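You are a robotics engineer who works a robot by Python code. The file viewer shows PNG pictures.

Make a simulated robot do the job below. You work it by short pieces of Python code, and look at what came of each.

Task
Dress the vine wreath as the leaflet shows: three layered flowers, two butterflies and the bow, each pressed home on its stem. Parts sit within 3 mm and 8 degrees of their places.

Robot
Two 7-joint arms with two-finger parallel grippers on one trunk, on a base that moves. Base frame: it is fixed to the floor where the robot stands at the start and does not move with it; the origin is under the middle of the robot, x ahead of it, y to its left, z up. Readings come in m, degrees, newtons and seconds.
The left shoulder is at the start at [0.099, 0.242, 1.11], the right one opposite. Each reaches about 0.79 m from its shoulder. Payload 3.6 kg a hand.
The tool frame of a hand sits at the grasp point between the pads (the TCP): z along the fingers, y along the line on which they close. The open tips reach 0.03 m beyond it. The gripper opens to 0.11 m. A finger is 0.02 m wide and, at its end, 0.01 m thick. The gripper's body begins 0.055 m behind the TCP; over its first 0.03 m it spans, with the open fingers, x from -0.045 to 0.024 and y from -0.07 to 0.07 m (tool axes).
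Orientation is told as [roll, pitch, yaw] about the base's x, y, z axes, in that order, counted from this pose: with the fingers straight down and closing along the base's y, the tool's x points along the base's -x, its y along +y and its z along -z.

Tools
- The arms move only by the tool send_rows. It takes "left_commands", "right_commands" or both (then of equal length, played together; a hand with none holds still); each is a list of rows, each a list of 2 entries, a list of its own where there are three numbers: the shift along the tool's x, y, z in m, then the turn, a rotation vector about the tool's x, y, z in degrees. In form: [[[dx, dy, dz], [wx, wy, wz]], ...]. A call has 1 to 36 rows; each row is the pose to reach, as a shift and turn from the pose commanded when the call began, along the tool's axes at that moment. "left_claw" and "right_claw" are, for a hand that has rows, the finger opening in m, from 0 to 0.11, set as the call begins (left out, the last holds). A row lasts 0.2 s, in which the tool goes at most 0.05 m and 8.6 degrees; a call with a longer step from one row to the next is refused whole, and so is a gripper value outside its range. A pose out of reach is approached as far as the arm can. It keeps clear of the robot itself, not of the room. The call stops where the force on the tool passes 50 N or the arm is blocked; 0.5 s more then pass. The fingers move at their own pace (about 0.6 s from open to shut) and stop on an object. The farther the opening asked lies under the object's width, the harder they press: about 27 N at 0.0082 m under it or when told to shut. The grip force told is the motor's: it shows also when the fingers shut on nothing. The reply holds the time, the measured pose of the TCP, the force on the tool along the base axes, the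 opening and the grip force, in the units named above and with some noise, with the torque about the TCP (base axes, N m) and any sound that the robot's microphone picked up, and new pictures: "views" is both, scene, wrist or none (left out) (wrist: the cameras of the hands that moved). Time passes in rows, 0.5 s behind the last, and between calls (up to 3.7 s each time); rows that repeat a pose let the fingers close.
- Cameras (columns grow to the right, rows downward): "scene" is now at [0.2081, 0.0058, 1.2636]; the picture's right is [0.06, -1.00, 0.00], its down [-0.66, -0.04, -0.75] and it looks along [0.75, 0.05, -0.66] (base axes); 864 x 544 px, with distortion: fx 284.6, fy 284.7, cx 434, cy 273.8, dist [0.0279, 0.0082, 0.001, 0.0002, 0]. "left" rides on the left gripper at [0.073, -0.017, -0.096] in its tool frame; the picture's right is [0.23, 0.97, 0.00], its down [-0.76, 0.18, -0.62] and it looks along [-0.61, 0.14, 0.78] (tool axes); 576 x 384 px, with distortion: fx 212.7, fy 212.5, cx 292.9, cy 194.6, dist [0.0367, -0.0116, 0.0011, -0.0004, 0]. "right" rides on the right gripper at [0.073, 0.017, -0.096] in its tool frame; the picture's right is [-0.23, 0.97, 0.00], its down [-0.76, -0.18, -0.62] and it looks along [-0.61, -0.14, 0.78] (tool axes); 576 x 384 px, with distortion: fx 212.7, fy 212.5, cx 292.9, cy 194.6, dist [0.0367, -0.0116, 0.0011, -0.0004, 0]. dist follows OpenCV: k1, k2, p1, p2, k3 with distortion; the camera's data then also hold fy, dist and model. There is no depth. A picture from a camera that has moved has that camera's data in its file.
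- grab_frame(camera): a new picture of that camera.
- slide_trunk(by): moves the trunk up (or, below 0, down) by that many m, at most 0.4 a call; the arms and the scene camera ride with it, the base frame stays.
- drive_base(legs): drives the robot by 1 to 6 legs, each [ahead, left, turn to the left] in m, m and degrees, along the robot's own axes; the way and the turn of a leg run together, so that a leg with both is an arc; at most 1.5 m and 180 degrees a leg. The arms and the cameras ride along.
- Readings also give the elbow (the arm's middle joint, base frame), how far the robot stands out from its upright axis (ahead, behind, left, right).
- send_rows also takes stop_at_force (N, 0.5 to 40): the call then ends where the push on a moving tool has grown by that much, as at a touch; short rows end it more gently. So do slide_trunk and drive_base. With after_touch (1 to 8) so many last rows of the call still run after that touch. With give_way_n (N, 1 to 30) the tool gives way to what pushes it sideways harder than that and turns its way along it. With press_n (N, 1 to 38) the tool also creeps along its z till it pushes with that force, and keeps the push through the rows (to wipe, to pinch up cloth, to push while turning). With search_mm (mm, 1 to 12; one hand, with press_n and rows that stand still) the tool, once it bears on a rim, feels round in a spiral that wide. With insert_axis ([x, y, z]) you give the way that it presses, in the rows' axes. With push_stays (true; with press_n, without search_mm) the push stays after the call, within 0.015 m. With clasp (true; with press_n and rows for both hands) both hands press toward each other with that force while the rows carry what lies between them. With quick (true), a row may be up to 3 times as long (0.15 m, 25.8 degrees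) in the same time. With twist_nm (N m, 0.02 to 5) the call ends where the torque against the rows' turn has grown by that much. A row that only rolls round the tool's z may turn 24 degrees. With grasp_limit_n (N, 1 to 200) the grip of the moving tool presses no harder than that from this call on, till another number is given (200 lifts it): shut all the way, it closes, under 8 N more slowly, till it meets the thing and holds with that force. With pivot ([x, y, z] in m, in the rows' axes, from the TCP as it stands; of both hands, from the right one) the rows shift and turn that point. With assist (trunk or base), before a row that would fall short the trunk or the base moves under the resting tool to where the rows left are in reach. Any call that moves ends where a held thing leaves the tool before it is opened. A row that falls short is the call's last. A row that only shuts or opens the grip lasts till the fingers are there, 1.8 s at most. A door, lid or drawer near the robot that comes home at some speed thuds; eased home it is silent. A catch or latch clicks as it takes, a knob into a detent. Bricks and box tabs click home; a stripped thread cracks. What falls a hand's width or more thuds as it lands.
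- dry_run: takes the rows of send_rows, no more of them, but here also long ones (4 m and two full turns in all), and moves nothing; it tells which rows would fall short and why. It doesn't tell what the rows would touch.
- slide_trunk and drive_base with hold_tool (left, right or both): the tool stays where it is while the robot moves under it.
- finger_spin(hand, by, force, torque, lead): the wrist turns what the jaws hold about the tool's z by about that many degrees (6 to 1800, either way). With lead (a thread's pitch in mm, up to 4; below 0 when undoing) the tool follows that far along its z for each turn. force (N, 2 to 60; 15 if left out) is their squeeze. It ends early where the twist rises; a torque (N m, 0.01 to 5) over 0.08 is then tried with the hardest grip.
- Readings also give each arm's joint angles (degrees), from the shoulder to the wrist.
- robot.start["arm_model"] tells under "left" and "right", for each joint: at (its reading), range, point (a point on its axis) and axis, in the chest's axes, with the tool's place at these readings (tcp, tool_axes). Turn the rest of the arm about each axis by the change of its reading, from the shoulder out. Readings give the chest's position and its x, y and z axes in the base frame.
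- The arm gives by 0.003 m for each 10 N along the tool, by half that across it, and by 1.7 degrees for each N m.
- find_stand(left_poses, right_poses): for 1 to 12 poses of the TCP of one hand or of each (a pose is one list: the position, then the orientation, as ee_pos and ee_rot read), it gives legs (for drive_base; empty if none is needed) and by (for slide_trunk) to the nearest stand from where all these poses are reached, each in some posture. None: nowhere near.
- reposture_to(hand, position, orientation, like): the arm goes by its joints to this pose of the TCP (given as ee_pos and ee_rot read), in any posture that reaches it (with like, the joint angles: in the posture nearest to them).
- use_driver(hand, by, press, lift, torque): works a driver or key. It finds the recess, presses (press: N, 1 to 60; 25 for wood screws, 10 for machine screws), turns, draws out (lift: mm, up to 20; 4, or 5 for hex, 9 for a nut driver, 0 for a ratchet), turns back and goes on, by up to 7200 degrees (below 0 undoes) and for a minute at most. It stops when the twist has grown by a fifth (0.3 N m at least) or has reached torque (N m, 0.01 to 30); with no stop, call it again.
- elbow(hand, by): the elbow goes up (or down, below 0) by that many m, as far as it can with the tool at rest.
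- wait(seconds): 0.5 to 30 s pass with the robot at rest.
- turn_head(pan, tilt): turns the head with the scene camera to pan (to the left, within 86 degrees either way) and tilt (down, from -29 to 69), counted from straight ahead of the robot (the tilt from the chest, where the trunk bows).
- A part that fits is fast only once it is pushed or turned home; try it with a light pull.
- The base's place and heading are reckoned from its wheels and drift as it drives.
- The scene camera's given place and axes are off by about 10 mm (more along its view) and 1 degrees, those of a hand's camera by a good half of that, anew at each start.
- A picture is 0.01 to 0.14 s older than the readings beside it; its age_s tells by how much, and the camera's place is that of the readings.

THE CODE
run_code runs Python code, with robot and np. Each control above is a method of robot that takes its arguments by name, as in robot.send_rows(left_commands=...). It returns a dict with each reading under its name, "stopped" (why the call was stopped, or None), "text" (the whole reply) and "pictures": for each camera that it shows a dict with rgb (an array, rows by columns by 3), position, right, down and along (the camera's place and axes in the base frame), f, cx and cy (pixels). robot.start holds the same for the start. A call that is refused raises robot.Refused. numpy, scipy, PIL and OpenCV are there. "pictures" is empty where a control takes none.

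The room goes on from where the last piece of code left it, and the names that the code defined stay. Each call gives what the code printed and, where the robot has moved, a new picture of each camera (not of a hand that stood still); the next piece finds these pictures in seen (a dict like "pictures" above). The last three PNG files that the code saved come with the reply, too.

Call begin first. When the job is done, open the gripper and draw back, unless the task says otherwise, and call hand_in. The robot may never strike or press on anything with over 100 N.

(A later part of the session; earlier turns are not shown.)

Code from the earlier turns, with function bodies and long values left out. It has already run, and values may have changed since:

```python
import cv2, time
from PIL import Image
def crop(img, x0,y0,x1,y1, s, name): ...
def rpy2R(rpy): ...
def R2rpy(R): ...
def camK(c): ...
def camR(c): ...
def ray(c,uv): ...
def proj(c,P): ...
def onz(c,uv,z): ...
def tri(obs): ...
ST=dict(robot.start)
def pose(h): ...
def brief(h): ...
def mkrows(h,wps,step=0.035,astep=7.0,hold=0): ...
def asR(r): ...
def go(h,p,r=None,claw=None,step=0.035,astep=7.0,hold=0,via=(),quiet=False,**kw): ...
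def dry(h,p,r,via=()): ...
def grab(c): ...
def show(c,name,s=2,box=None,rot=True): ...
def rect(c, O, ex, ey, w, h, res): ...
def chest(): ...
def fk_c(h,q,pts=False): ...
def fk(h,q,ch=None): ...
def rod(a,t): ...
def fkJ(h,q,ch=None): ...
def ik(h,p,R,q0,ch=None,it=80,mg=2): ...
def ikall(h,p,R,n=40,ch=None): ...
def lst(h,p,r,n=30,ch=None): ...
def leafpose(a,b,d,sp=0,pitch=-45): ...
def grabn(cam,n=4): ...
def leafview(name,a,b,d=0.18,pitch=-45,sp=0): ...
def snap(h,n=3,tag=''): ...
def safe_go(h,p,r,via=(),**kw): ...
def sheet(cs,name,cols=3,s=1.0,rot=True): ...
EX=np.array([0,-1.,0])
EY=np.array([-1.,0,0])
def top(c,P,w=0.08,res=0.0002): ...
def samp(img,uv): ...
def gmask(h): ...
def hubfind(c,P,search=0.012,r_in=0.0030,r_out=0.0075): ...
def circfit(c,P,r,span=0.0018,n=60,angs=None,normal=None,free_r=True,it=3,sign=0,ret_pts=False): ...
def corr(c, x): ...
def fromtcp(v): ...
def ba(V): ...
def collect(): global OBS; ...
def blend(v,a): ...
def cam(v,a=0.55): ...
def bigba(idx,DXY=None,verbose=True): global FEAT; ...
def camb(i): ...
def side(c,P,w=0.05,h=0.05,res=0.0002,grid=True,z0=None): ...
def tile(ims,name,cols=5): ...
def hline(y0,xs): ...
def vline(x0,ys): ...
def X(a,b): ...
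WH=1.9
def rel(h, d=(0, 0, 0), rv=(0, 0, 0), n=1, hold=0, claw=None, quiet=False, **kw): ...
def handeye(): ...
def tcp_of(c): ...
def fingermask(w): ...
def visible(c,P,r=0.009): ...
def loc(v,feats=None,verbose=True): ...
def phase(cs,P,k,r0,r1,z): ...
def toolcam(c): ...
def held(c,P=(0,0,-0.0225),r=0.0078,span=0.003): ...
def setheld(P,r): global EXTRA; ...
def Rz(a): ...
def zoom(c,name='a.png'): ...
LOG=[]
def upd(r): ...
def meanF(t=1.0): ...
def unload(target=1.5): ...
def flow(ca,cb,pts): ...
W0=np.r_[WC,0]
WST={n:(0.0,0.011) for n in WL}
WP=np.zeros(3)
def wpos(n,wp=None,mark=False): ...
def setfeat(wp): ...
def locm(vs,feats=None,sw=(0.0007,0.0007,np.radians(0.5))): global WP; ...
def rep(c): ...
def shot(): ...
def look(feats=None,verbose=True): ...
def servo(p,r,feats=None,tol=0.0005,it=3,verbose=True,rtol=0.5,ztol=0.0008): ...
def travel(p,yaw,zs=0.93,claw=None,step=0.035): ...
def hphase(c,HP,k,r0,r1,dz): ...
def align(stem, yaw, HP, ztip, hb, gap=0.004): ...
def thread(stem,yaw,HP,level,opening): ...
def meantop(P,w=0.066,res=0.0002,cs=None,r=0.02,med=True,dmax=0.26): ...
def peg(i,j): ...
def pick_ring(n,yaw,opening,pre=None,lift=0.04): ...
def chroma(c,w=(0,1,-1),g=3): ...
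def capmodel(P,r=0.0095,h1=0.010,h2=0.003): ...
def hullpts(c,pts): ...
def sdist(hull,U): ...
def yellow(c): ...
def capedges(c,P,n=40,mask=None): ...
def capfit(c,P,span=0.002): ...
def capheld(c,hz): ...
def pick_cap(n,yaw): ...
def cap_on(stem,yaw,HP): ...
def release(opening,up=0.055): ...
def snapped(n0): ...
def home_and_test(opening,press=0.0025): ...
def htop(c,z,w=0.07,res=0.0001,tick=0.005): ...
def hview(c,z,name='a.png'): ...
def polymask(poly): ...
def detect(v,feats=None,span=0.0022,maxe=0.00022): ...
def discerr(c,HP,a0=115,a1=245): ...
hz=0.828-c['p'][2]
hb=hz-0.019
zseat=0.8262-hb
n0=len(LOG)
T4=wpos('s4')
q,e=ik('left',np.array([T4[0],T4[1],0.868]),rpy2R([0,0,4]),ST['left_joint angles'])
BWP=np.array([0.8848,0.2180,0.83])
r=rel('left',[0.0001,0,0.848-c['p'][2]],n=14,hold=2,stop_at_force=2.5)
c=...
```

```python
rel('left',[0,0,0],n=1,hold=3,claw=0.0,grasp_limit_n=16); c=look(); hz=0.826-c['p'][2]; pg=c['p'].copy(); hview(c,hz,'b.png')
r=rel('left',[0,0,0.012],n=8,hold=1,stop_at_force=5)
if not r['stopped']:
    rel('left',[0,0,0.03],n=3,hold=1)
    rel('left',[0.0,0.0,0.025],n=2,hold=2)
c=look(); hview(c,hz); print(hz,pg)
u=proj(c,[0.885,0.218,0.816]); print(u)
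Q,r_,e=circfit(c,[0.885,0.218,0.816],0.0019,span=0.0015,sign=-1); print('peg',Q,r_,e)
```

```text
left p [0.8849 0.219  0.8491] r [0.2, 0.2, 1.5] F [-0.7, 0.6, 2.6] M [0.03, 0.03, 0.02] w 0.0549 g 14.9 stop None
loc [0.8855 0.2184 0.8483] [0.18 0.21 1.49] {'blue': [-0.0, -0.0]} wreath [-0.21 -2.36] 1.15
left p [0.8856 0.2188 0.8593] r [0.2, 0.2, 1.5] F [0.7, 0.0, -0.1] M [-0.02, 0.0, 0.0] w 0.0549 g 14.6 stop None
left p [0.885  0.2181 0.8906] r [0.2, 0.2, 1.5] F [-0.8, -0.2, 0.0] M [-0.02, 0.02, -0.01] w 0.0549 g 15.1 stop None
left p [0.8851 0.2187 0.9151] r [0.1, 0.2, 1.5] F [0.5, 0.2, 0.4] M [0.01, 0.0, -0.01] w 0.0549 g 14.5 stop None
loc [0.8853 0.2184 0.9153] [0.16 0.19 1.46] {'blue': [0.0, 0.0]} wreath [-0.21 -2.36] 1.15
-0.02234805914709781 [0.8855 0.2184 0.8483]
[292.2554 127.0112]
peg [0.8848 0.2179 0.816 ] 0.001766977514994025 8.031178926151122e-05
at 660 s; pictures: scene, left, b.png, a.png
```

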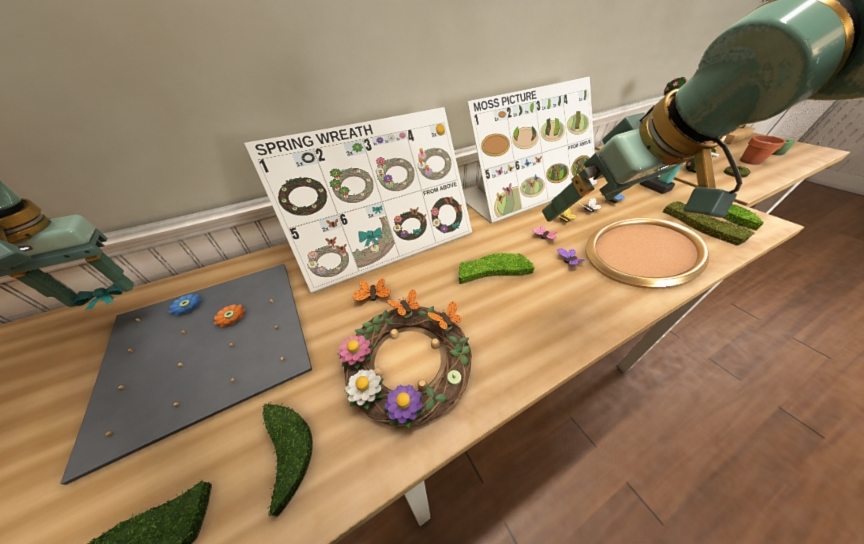

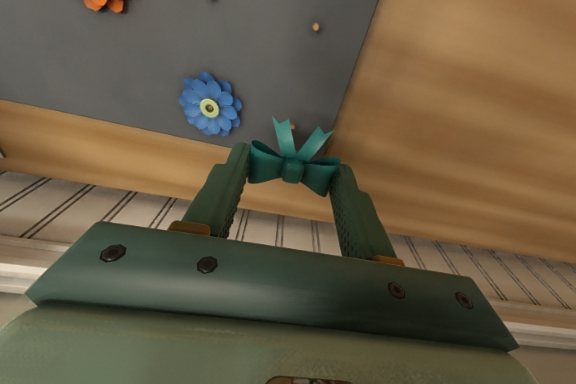

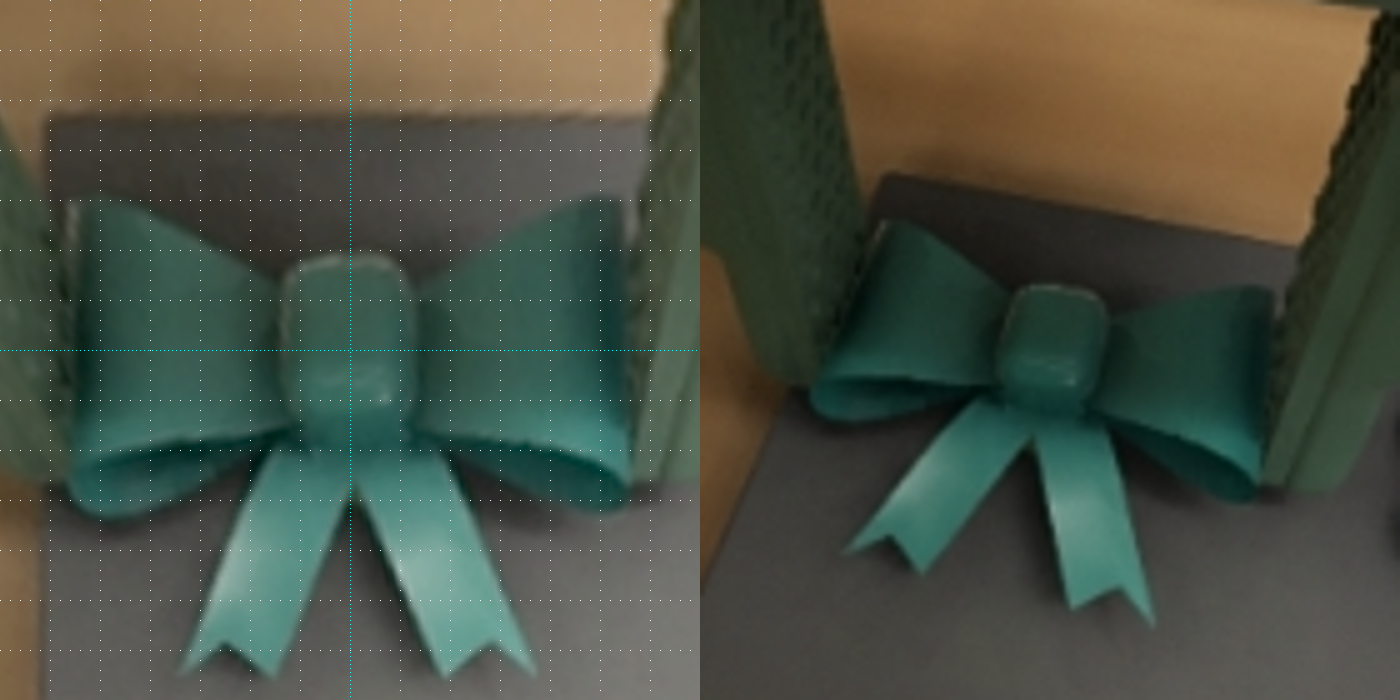

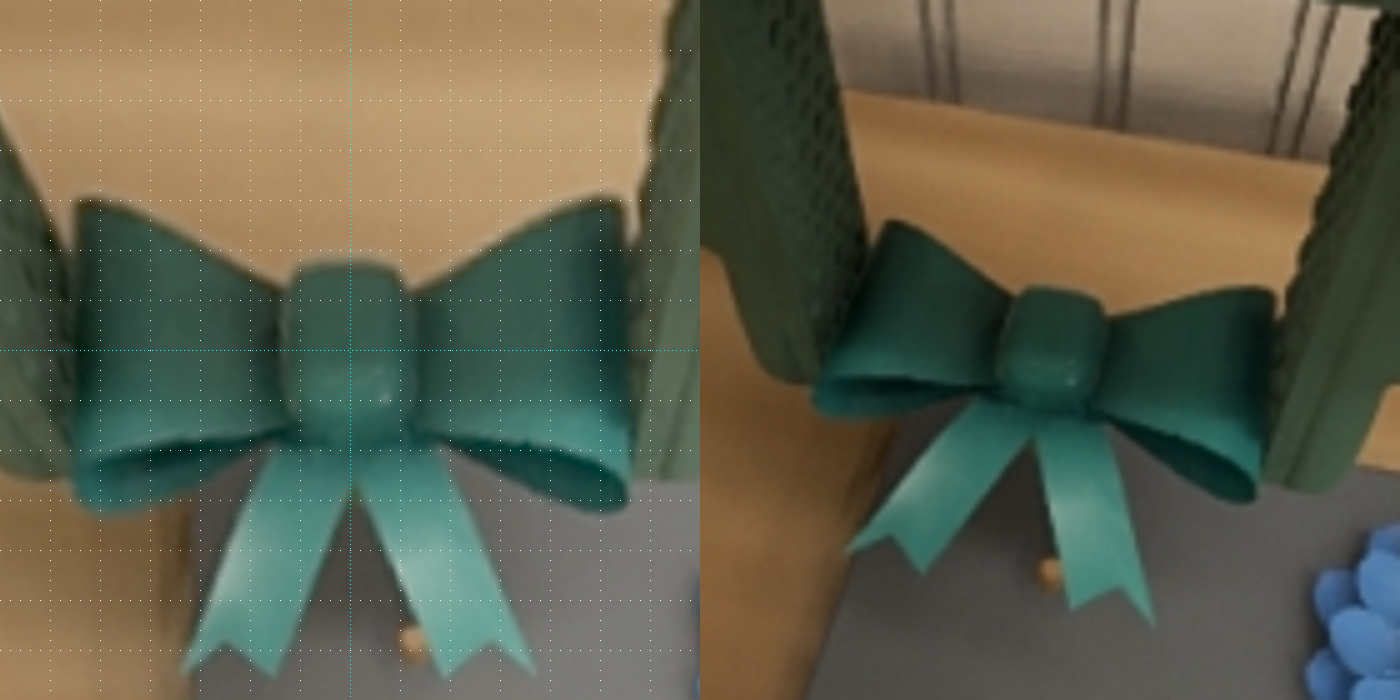

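```python
HP=np.array([-0.0006,-0.0001,hz]); hb=0.809-pg[2]
EXTRA=polymask([(245,138),(272,143),(270,115),(292,117),(297,145),(318,124),(336,130),(318,156),(344,155),(335,198),(245,186)])
travel([0.70,0.03,0.95],0); travel([0.53,-0.21,0.95],3); vs=[shot()]
travel([0.50,-0.22,0.94],3); vs.append(shot())
for c in locm(vs,sw=(0.002,0.002,0.02)): rep(c)
yaw=WH+np.degrees(WP[2]); print(yaw)
c,tgt=align('s4',yaw,HP,0.8362,hb,gap=0.004); rep(c); hview(c,hz); print(ST['left_joint angles'])
Image.fromarray(htop(c,0.8262-c['p'][2])).save('b.png')
```

```text
loc [ 0.5298 -0.2105  0.9511] [ 0.09 -0.21  3.  ] {'s4': [0.0, -0.0]} wreath [ 0.13 -2.45] 1.28
loc [ 0.501  -0.2193  0.9407] [ 0.08 -0.18  2.95] {} wreath [ 0.13 -2.45] 1.28
3.1818564425051235
 err mm [ 1.07 -1.48  0.29] deg [ 0.34 -0.12 -0.25] []
 err mm [ 0.17 -0.26  0.61] deg [-0.19  0.16  0.25] []
 err mm [-0.73  0.53 -1.43] deg [-0.22  0.14  0.22] []
 err mm [1.32 0.66 0.87] deg [-0.19  0.06 -0.26] []
 err mm [-0.77 -0.32 -0.76] deg [ 0.24 -0.19  0.3 ] []
 err mm [-0.2  -0.62 -0.08] deg [-0.28  0.01 -0.32] []
 err mm [-0.71  0.04 -0.54] deg [0.45 0.19 0.24] []
loc [ 0.4957 -0.2496  0.8801] [-0.46 -0.16  2.94] {} wreath [ 0.13 -2.45] 1.28
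[112.5, 5.8, -106.9, 104.3, 120.2, -85.6, 151.9]
at 675 s; pictures: scene, left, a.png, b.png
```

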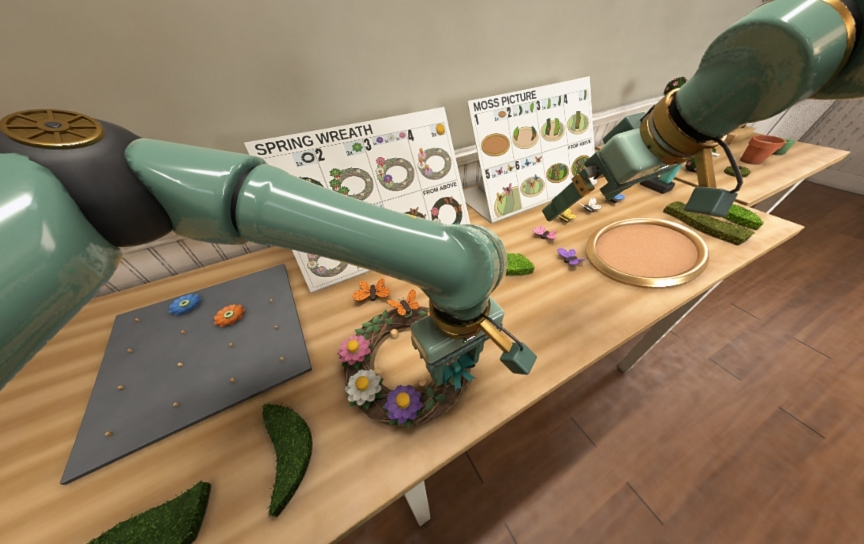

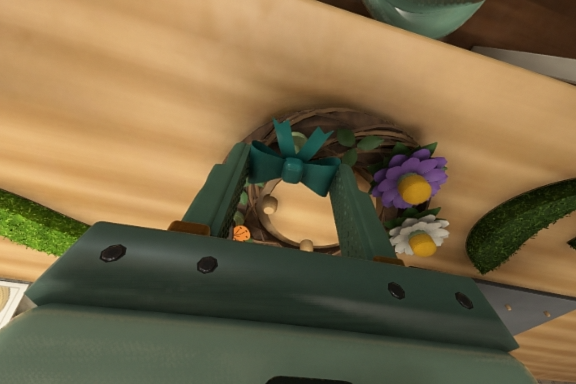

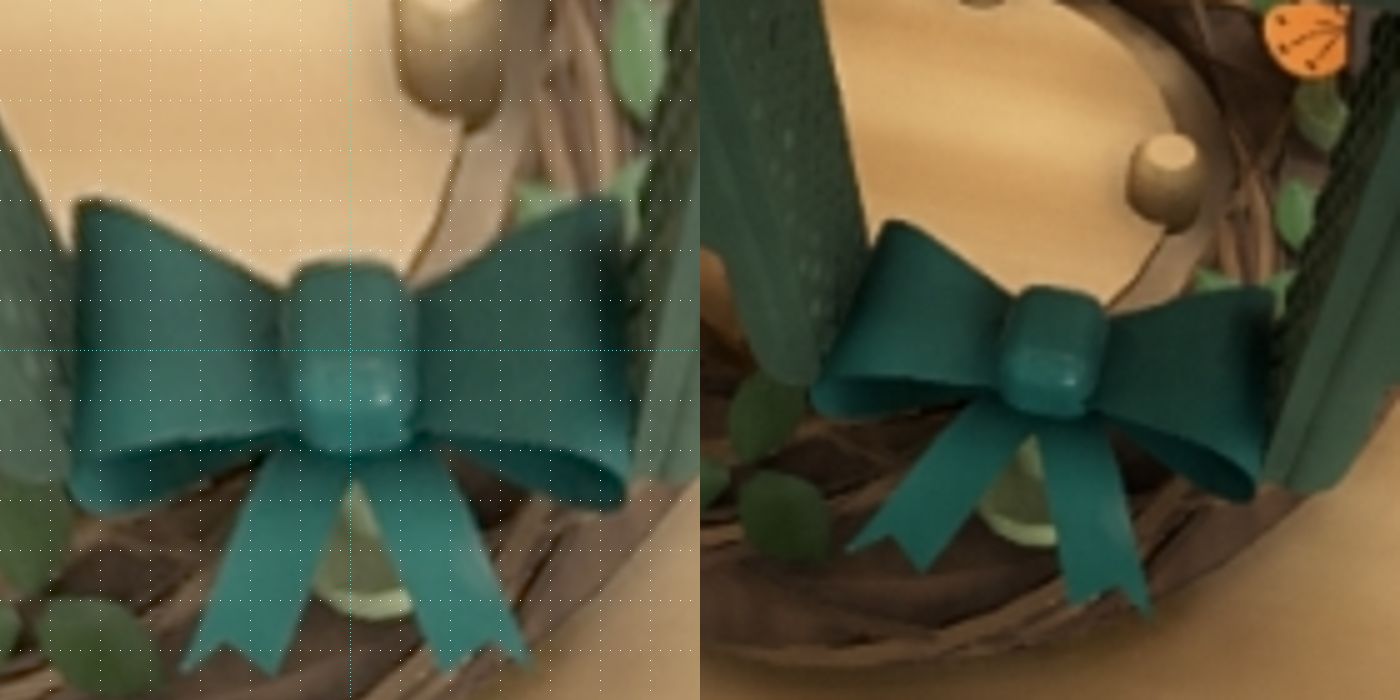

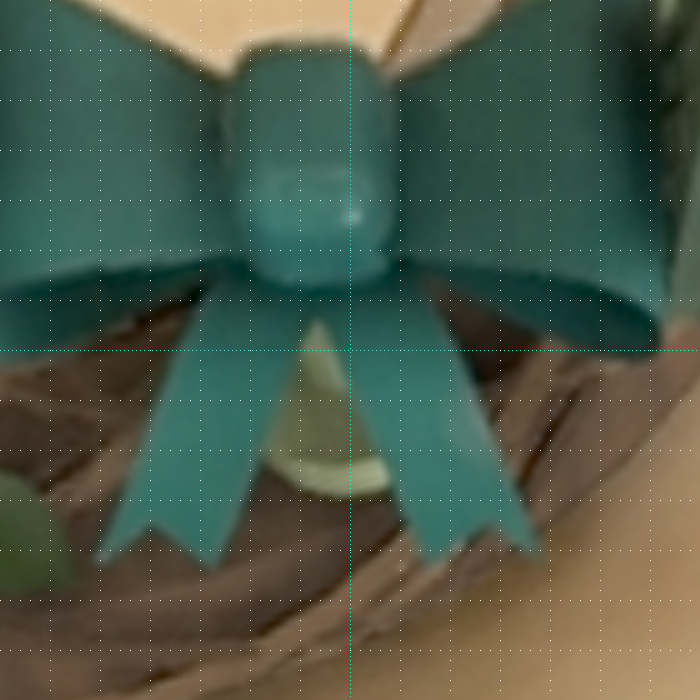

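```python
zseat=0.8262-hb; n0=len(LOG)
r=rel('left',[0,0.0002,zseat-0.002-c['p'][2]],n=18,hold=2,stop_at_force=4)
c=look(); print('over seat mm',round((c['p'][2]-zseat)*1e3,2),snapped(n0)); meanF(0.6); hview(c,hz)
if snapped(n0) and home_and_test(0.068,press=0.0025):
    release(0.068); WST['s4']=None; setfeat(WP); c=look(); hview(c,0.8432-c['p'][2],'b.png')
```

```text
>> heard: snap
left p [ 0.4962 -0.2502  0.866 ] r [-0.1, 0.0, 2.8] F [-0.6, 0.9, 2.2] M [0.15, 0.11, 0.0] w 0.0549 g 14.8 stop stopped in row 18 (left hand): the force on the tool changed by as much as was asked; the commanded pose now lies on the row's line, as far along as the tool got
  >> heard: snap
loc [ 0.4956 -0.25    0.8661] [-0.14 -0.01  2.83] {} wreath [ 0.13 -2.45] 1.28
over seat mm 0.54 True
mean F [-0.31, 0.87, 2.09] p [0.4962, -0.2502, 0.866] w 0.0549
mean F [-0.91, 1.25, 6.77] p [0.4962, -0.2502, 0.866] w 0.0549
mean F [-0.23, 1.49, 6.76] p [0.4962, -0.2502, 0.866] w 0.0549
mean F [-1.2, 0.54, 1.5] p [0.4962, -0.2502, 0.866] w 0.0549
mean F [0.39, -0.32, -0.86] p [0.4958, -0.25, 0.8662] w 0.0549
mean F [0.08, 0.26, -1.21] p [0.4962, -0.2501, 0.8664] w 0.0549
mean F [1.14, -0.61, 1.65] p [0.496, -0.2502, 0.866] w 0.0549
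HOLDS
loc [ 0.4943 -0.2499  0.92  ] [-0.17 -0.05  2.91] {} wreath [ 0.13 -2.45] 1.28
at 693 s; pictures: scene, left, a.png, b.png
```

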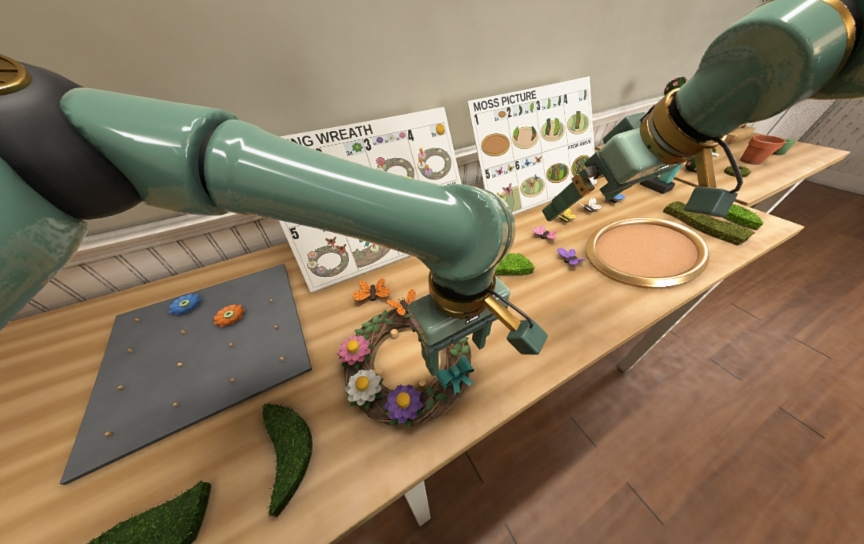

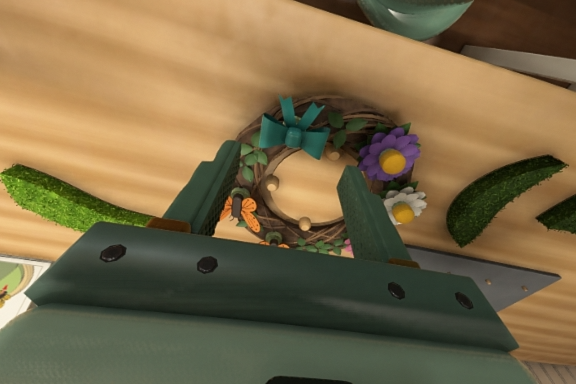

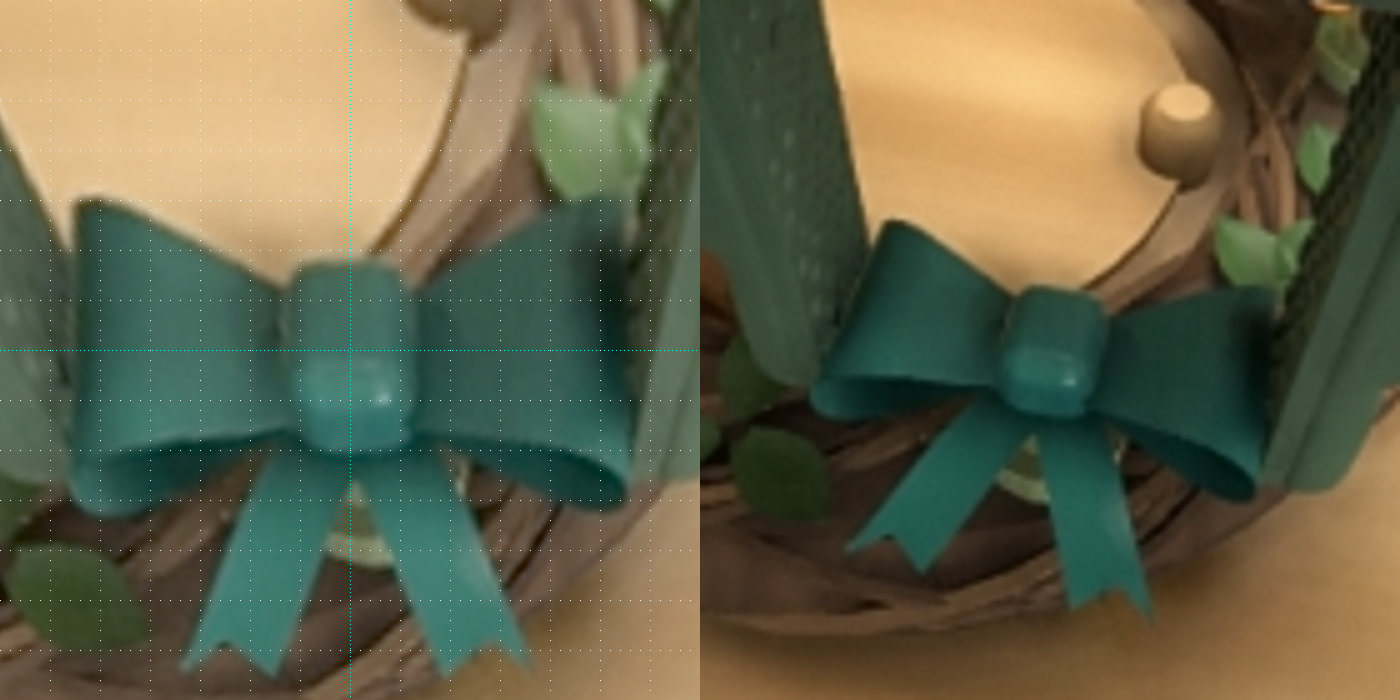

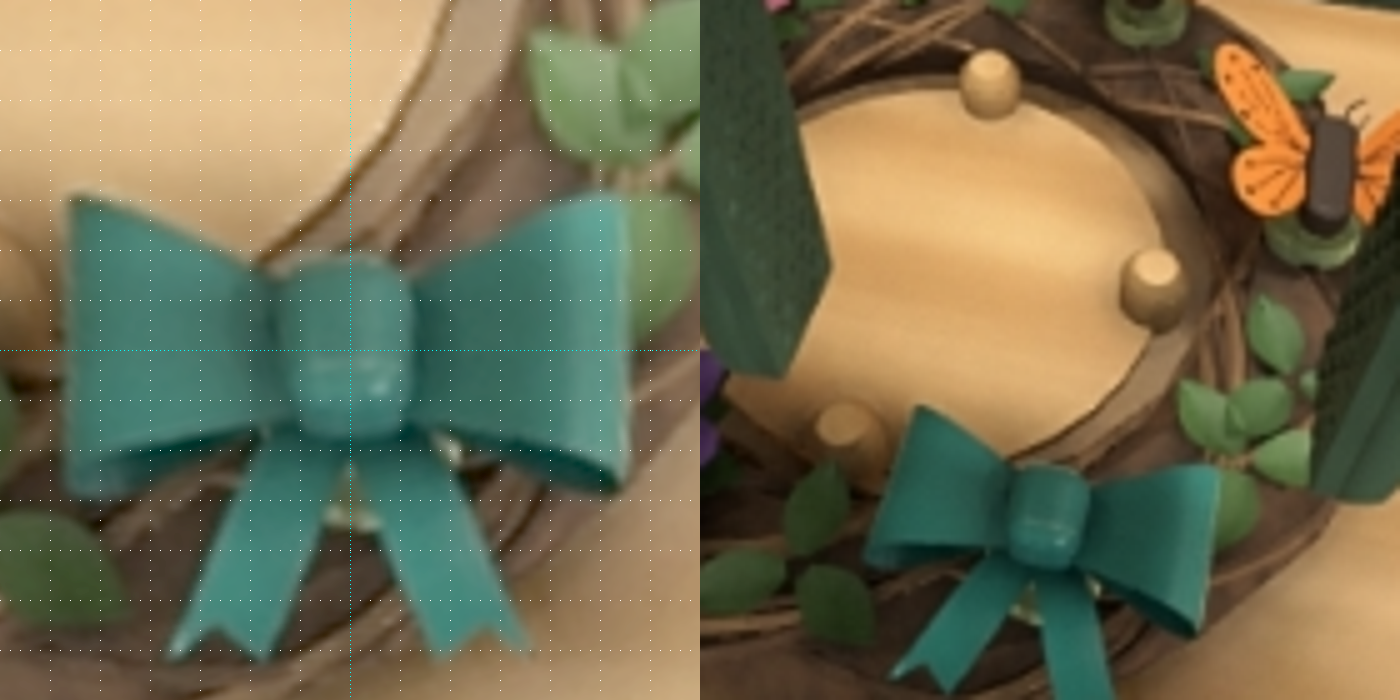

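```python
FIN=[]
travel([0.60,-0.20,0.99],0,zs=0.96,claw=0.11); FIN.append(shot())
for p,y in[([0.57,-0.22,0.98],-60),([0.565,-0.24,0.98],-95),([0.54,-0.21,0.98],-140),([0.52,-0.20,0.98],-180),([0.57,-0.16,0.98],-100)]:
    travel(p,y,zs=0.96); FIN.append(shot())
FF=locm(FIN,sw=(0.002,0.002,0.02))
for c in FF: rep(c)
hd=WH+np.degrees(WP[2]); print('wreath heading',hd,'shift mm',WP[:2]*1e3)
def wtop(c,P,w,res): return rect(c,np.array(P,float),Rz(hd)@EX,Rz(hd)@EY,w,w,res)
ims=[]
for n,z in[('s1',0.8405),('s2',0.8405),('s3',0.8405),('s6',0.8455),('s5',0.8455),('s4',0.843)]:
    P=np.r_[wpos(n)[:2],z]; N=500
    cs=[c for c in FF if visible(c,P,0.03)]
    im=np.median([wtop(c,P,0.07,0.00014)[:N,:N] for c in cs],0).astype(np.uint8).copy()
    im[N//2,::5]=(0,255,255); im[::5,N//2]=(0,255,255); cv2.circle(im,(N//2,N//2),int(0.003/0.00014),(0,255,255),1); cv2.putText(im,'%s %d'%(n,len(cs)),(5,18),0,0.6,(255,255,255),1); ims.append(im)
    if n in('s1','s2','s3'):
        Q=[capfit(c,wpos(n)+[0,0,0.028])[0]-wpos(n) for c in cs]; print(n,'cap offset mm',np.round(np.median(Q,0)*1e3,2))
tile(ims,'a.png',3)
Image.fromarray(wtop(FF[2],np.r_[W0[:2]+WP[:2],0.84],0.26,0.00025)).save('b.png')
```

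```text
loc [ 0.5994 -0.1992  0.9906] [-0.11 -0.02  0.02] {} wreath [-0.1  -2.15] 1.45
loc [ 0.5711 -0.2203  0.9798] [  0.23  -0.08 -59.72] {} wreath [-0.1  -2.15] 1.45
loc [ 0.5651 -0.2385  0.9809] [  0.23  -0.44 -94.85] {} wreath [-0.1  -2.15] 1.45
loc [ 0.5419 -0.209   0.9807] [  -0.19   -0.43 -139.99] {'s2': [0.0, -0.1]} wreath [-0.1  -2.15] 1.45
loc [ 0.5214 -0.1999  0.9793] [  0.44   0.06 179.93] {} wreath [-0.1  -2.15] 1.45
loc [ 0.5706 -0.1605  0.9816] [ -0.09  -0.08 -99.95] {'s1': [0.2, 0.1], 's2': [-0.3, 0.1]} wreath [-0.1  -2.15] 1.45
wreath heading 3.3494276378572674 shift mm [-0.0966 -2.1494]
s1 cap offset mm [ 0.05 -0.24 28.  ]
s2 cap offset mm [ 0.32 -0.97 28.  ]
s3 cap offset mm [ 0.45 -0.19 28.  ]
at 708 s; pictures: scene, left, a.png, b.png
```

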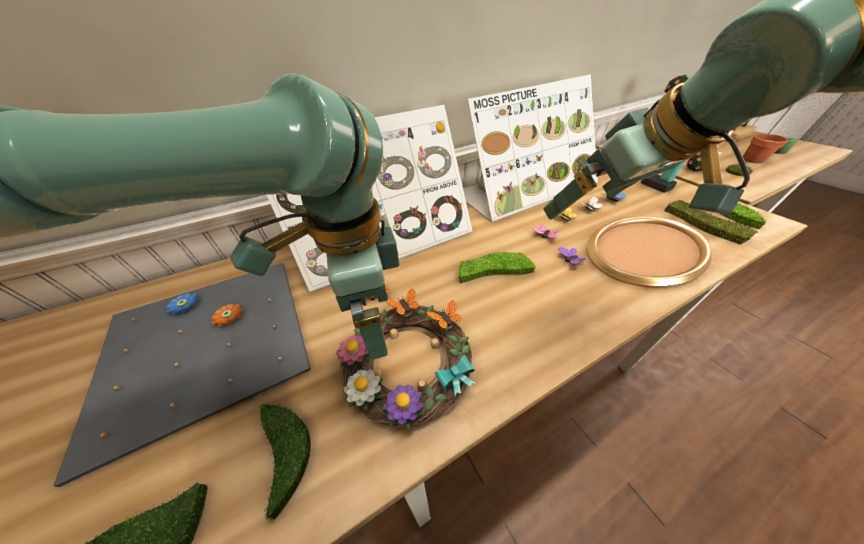

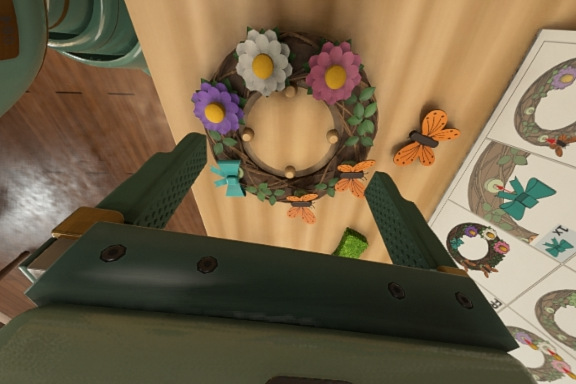

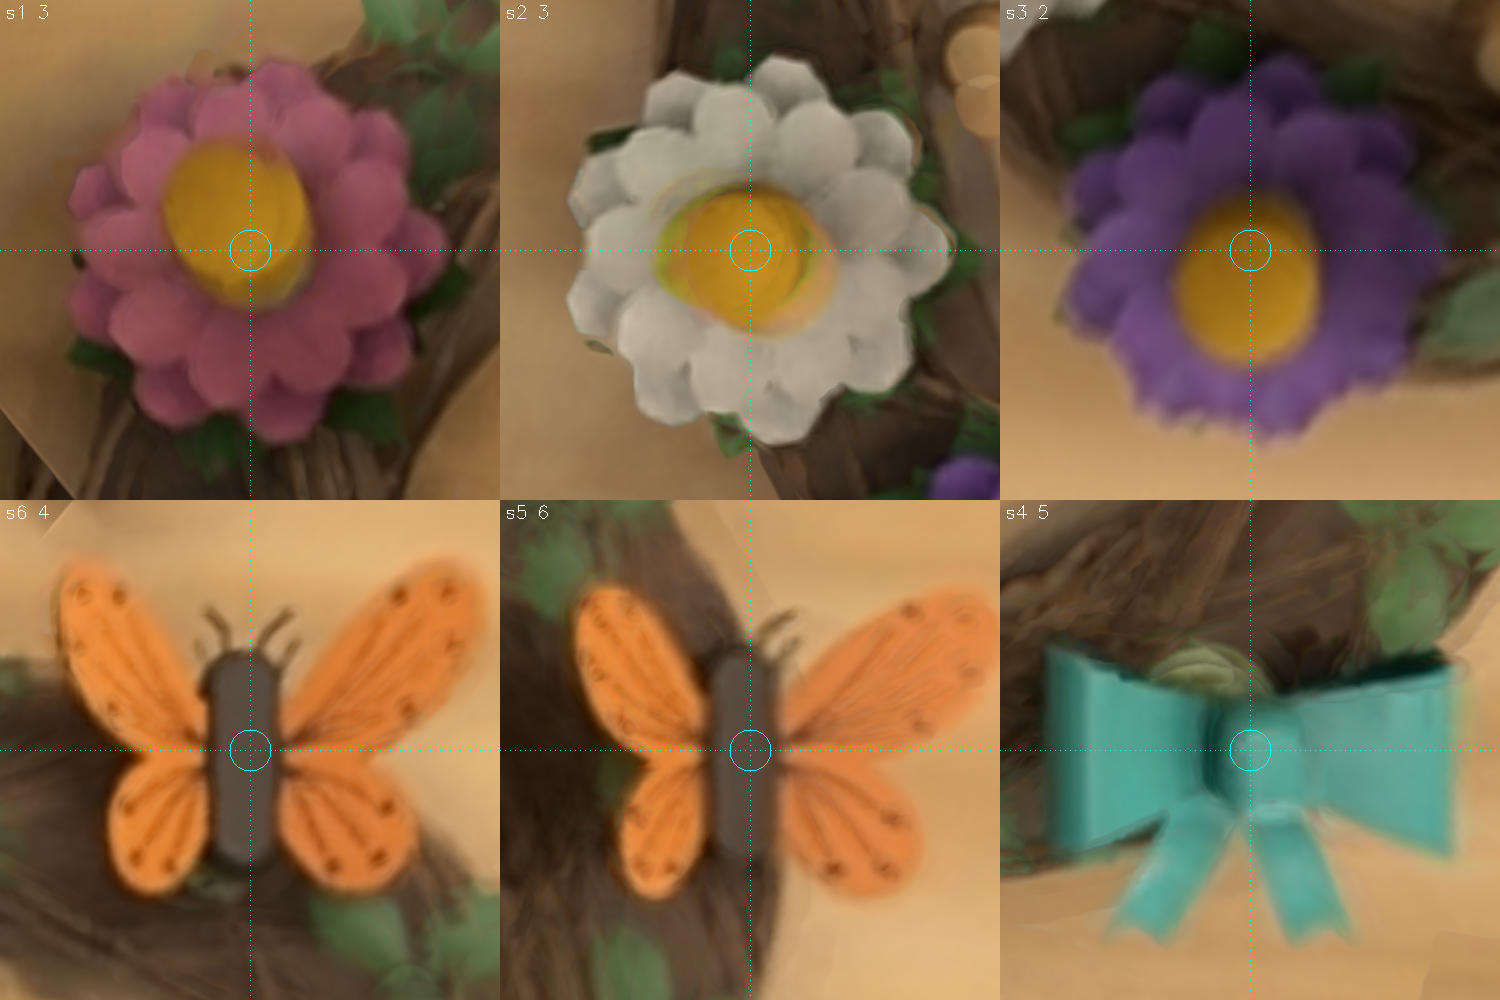

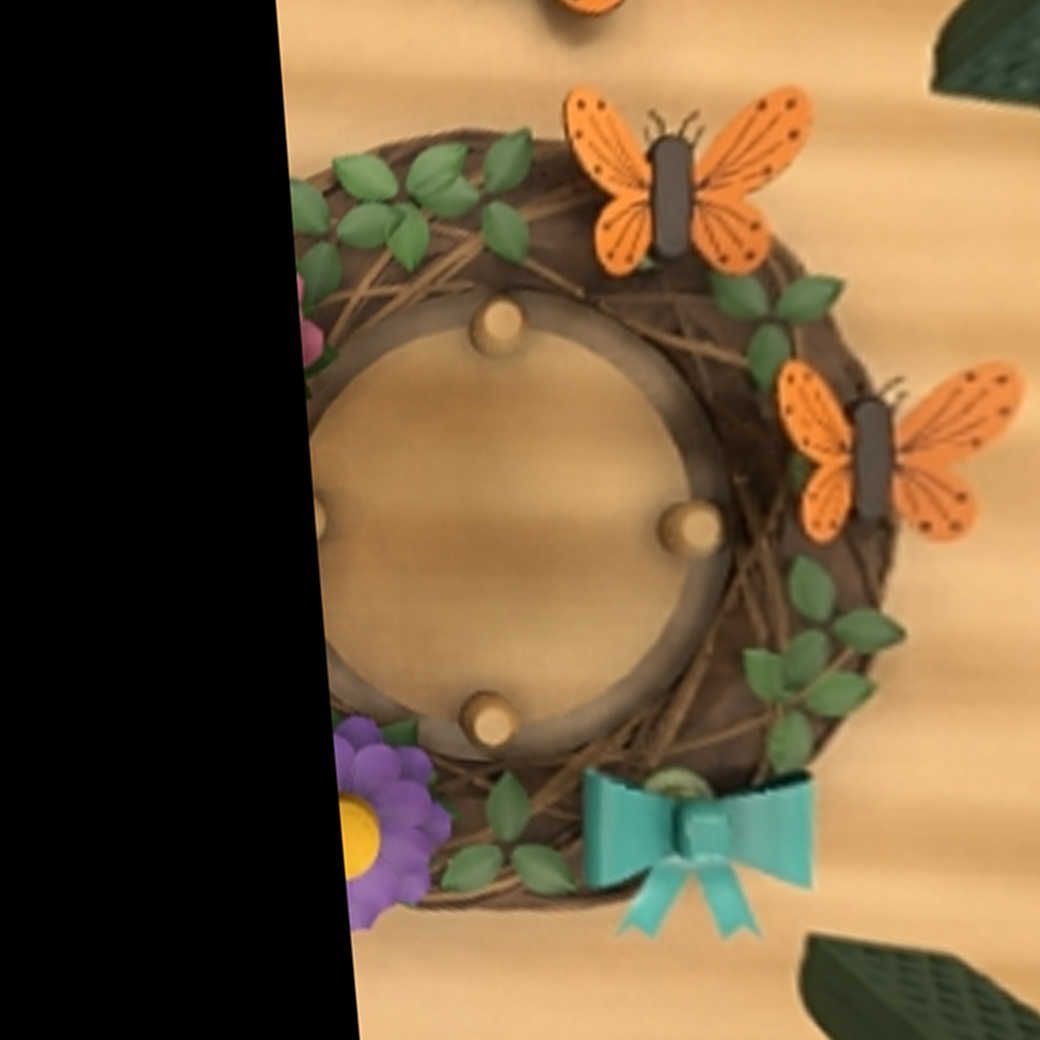

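```python
SV=[]
travel([0.57,-0.08,0.96],-90,zs=0.96)
if safe_go('left',[0.56,-0.06,0.895],[0,-45,-90],via=[([0.57,-0.06,0.95],[0,-45,-90])],hold=3,quiet=True): SV.append(shot())
if safe_go('left',[0.60,-0.20,0.91],[0,-35,-75],via=[([0.57,-0.10,0.94],[0,-40,-85]),([0.60,-0.20,0.94],[0,-35,-75])],hold=3,quiet=True): SV.append(shot())
cs=[cam(v) for v in SV]
ims=[side(cs[0],wpos(n)+[0,0,0.015],0.07,0.06,0.00014) for n in('s1','s2','s3')]+[side(cs[-1],wpos(n)+[0,0,0.012],0.07,0.06,0.00014) for n in('s6','s5','s4')]
tile(ims,'a.png',3); sheet(SV,'b.png',2,1.5)
```

```text
SKIP [0.56, -0.06, 0.895] [0, -45, -90] left hand would fall short: row 5, 6, 7, 8 (row 5: joint 4 at its end (1 is at the shoulder); short by 0.003 m and 4.0 degrees; the last pose is in reach with the trunk moved by 0.05 m; with assist th
at 713 s; pictures: scene, left, a.png, b.png
```

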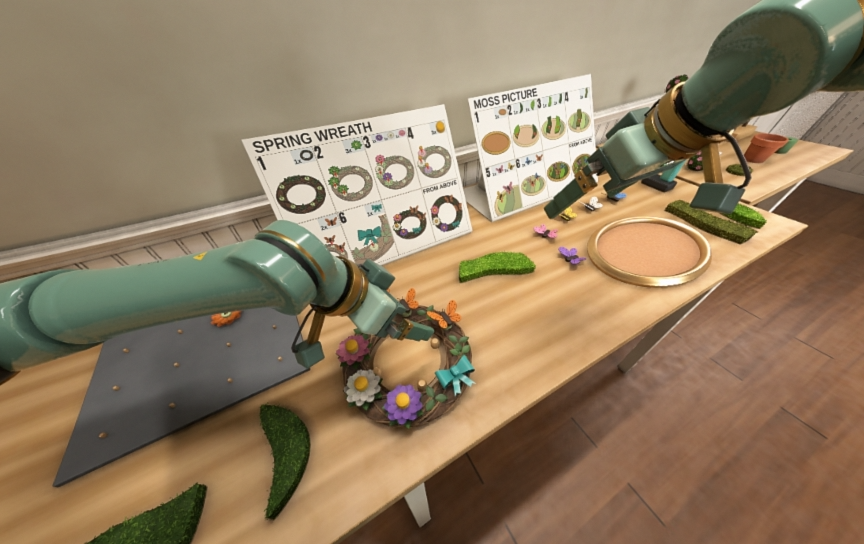

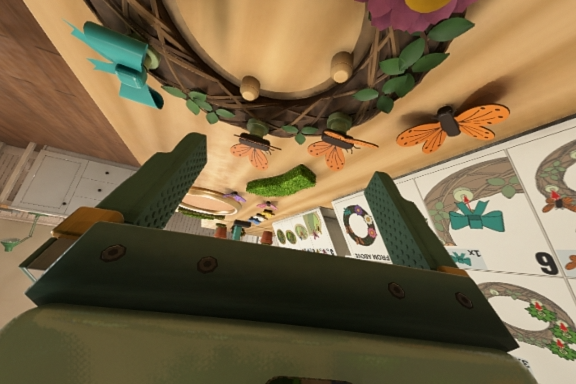

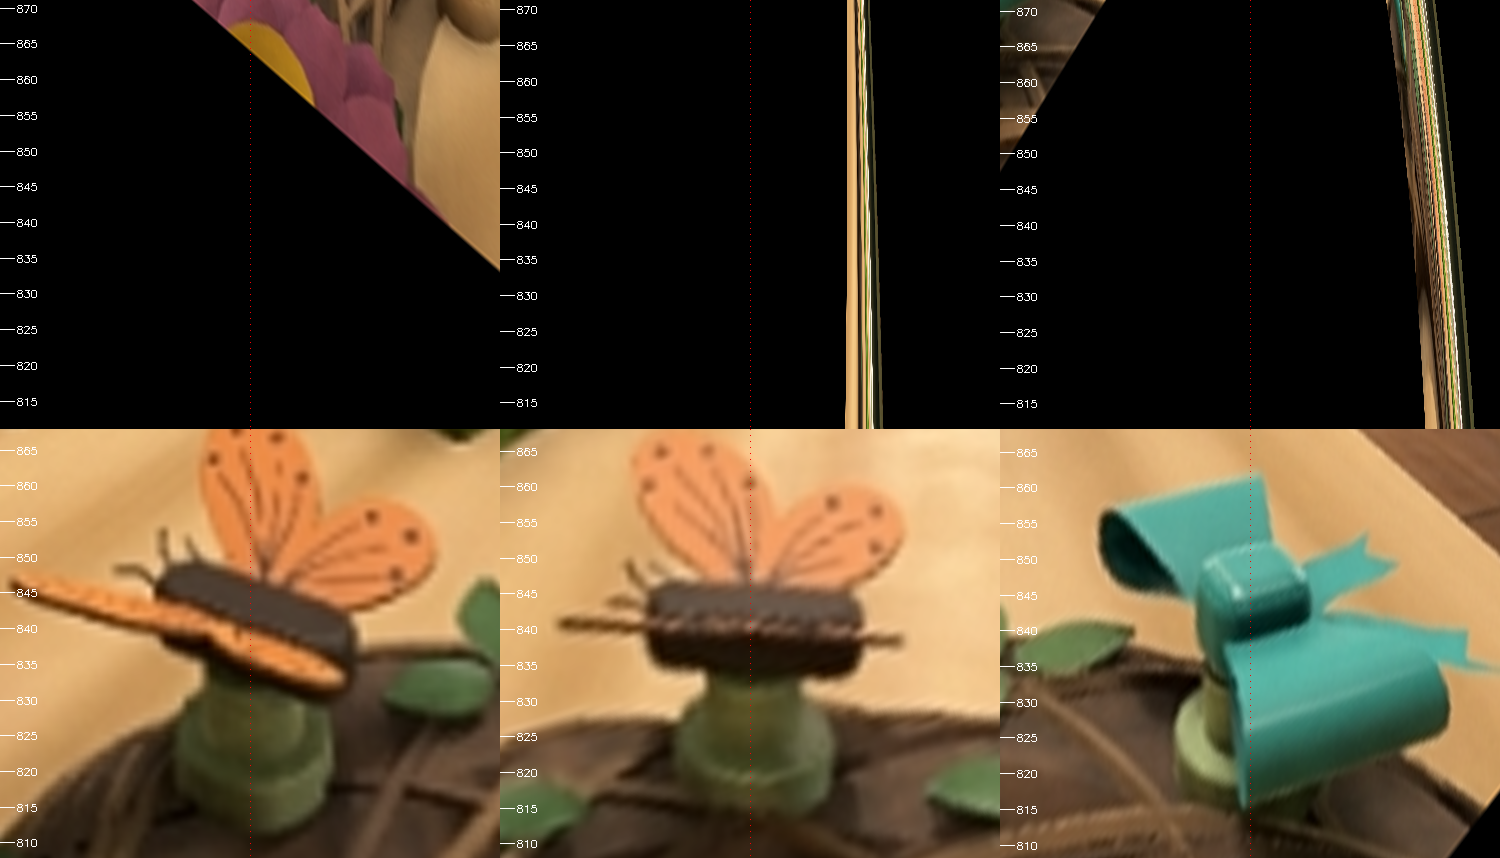

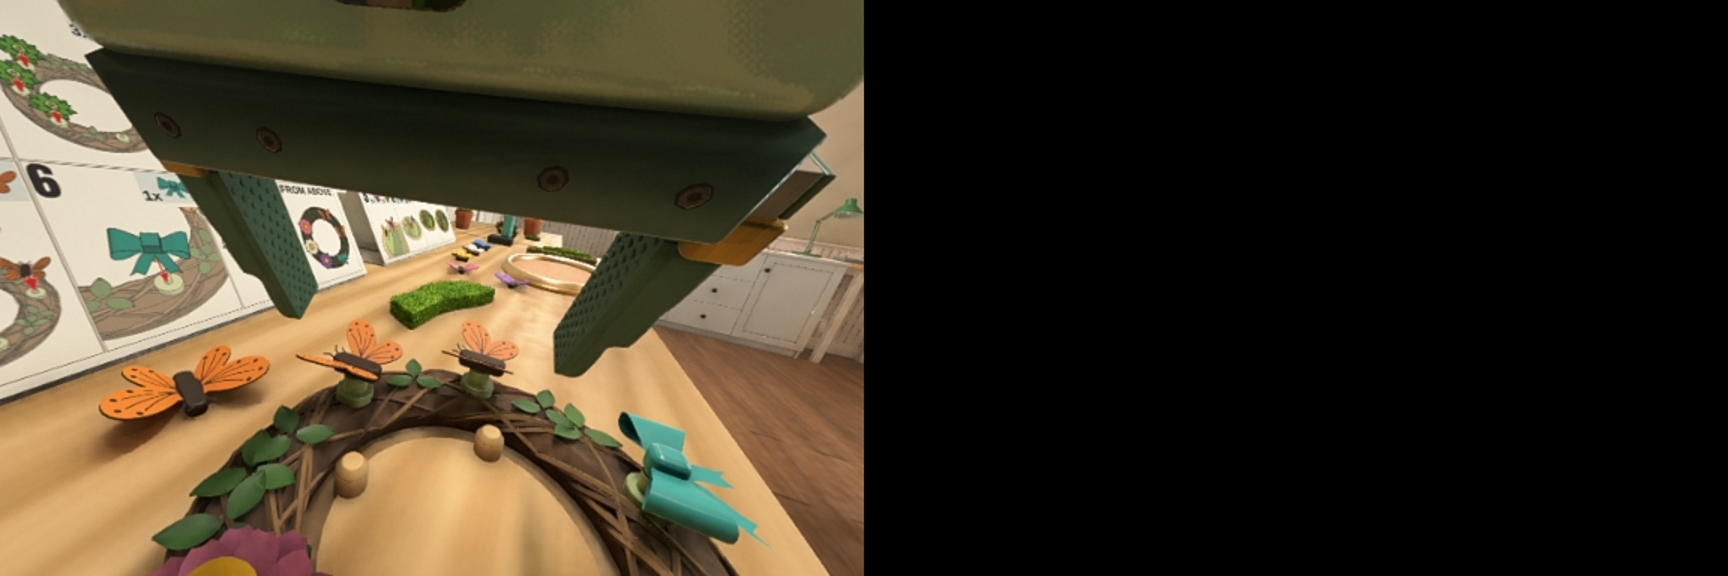

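```python
if safe_go('left',[0.63,-0.07,0.90],[0,-38,-125],via=[([0.60,-0.18,0.95],[0,-35,-80]),([0.63,-0.07,0.95],[0,-38,-125])],hold=3,quiet=True):
    v=shot(); c=cam(v)
    tile([side(c,wpos(n)+[0,0,0.015],0.07,0.06,0.00014) for n in('s1','s2','s3')],'a.png',3)
p0,R0_=pose('left')
safe_go('left',[0.66,0.14,1.06],[0,0,-30],via=[(np.r_[p0[:2],0.99],R0_)],claw=0.11,hold=2)
r=upd(robot.turn_head(pan=8,tilt=45)); upd(robot.wait(seconds=2)); brief('left'); brief('right')
sc=grab('scene'); u=proj(sc,np.r_[W0[:2],0.83]).astype(int)
crop(sc['rgb'],u[0]-110,u[1]-100,u[0]+110,u[1]+85,5,'b.png')
print(set(l for t in LOG for l in t.split('\n') if l.startswith('heard')), sum('heard' in t for t in LOG))
```

```text
left p [0.6599 0.1396 1.0603] r [0.4, -0.1, -30.2] F [-0.5, -0.6, 0.4] M [-0.03, 0.04, -0.03] w 0.11 g 0.0 stop None
left p [0.6596 0.1397 1.0606] r [0.2, -0.1, -30.4] F [0.7, 0.0, -0.1] M [-0.01, 0.01, -0.02] w 0.11 g 0.1 stop None
right p [ 0.5487 -0.4999  1.0499] r [-0.1, -30.4, -0.3] F [-0.4, -0.4, 0.0] M [0.0, -0.01, -0.02] w 0.11 g 0.1 stop None
{'heard: snap'} 6
at 723 s; pictures: scene, left, a.png, b.png
```

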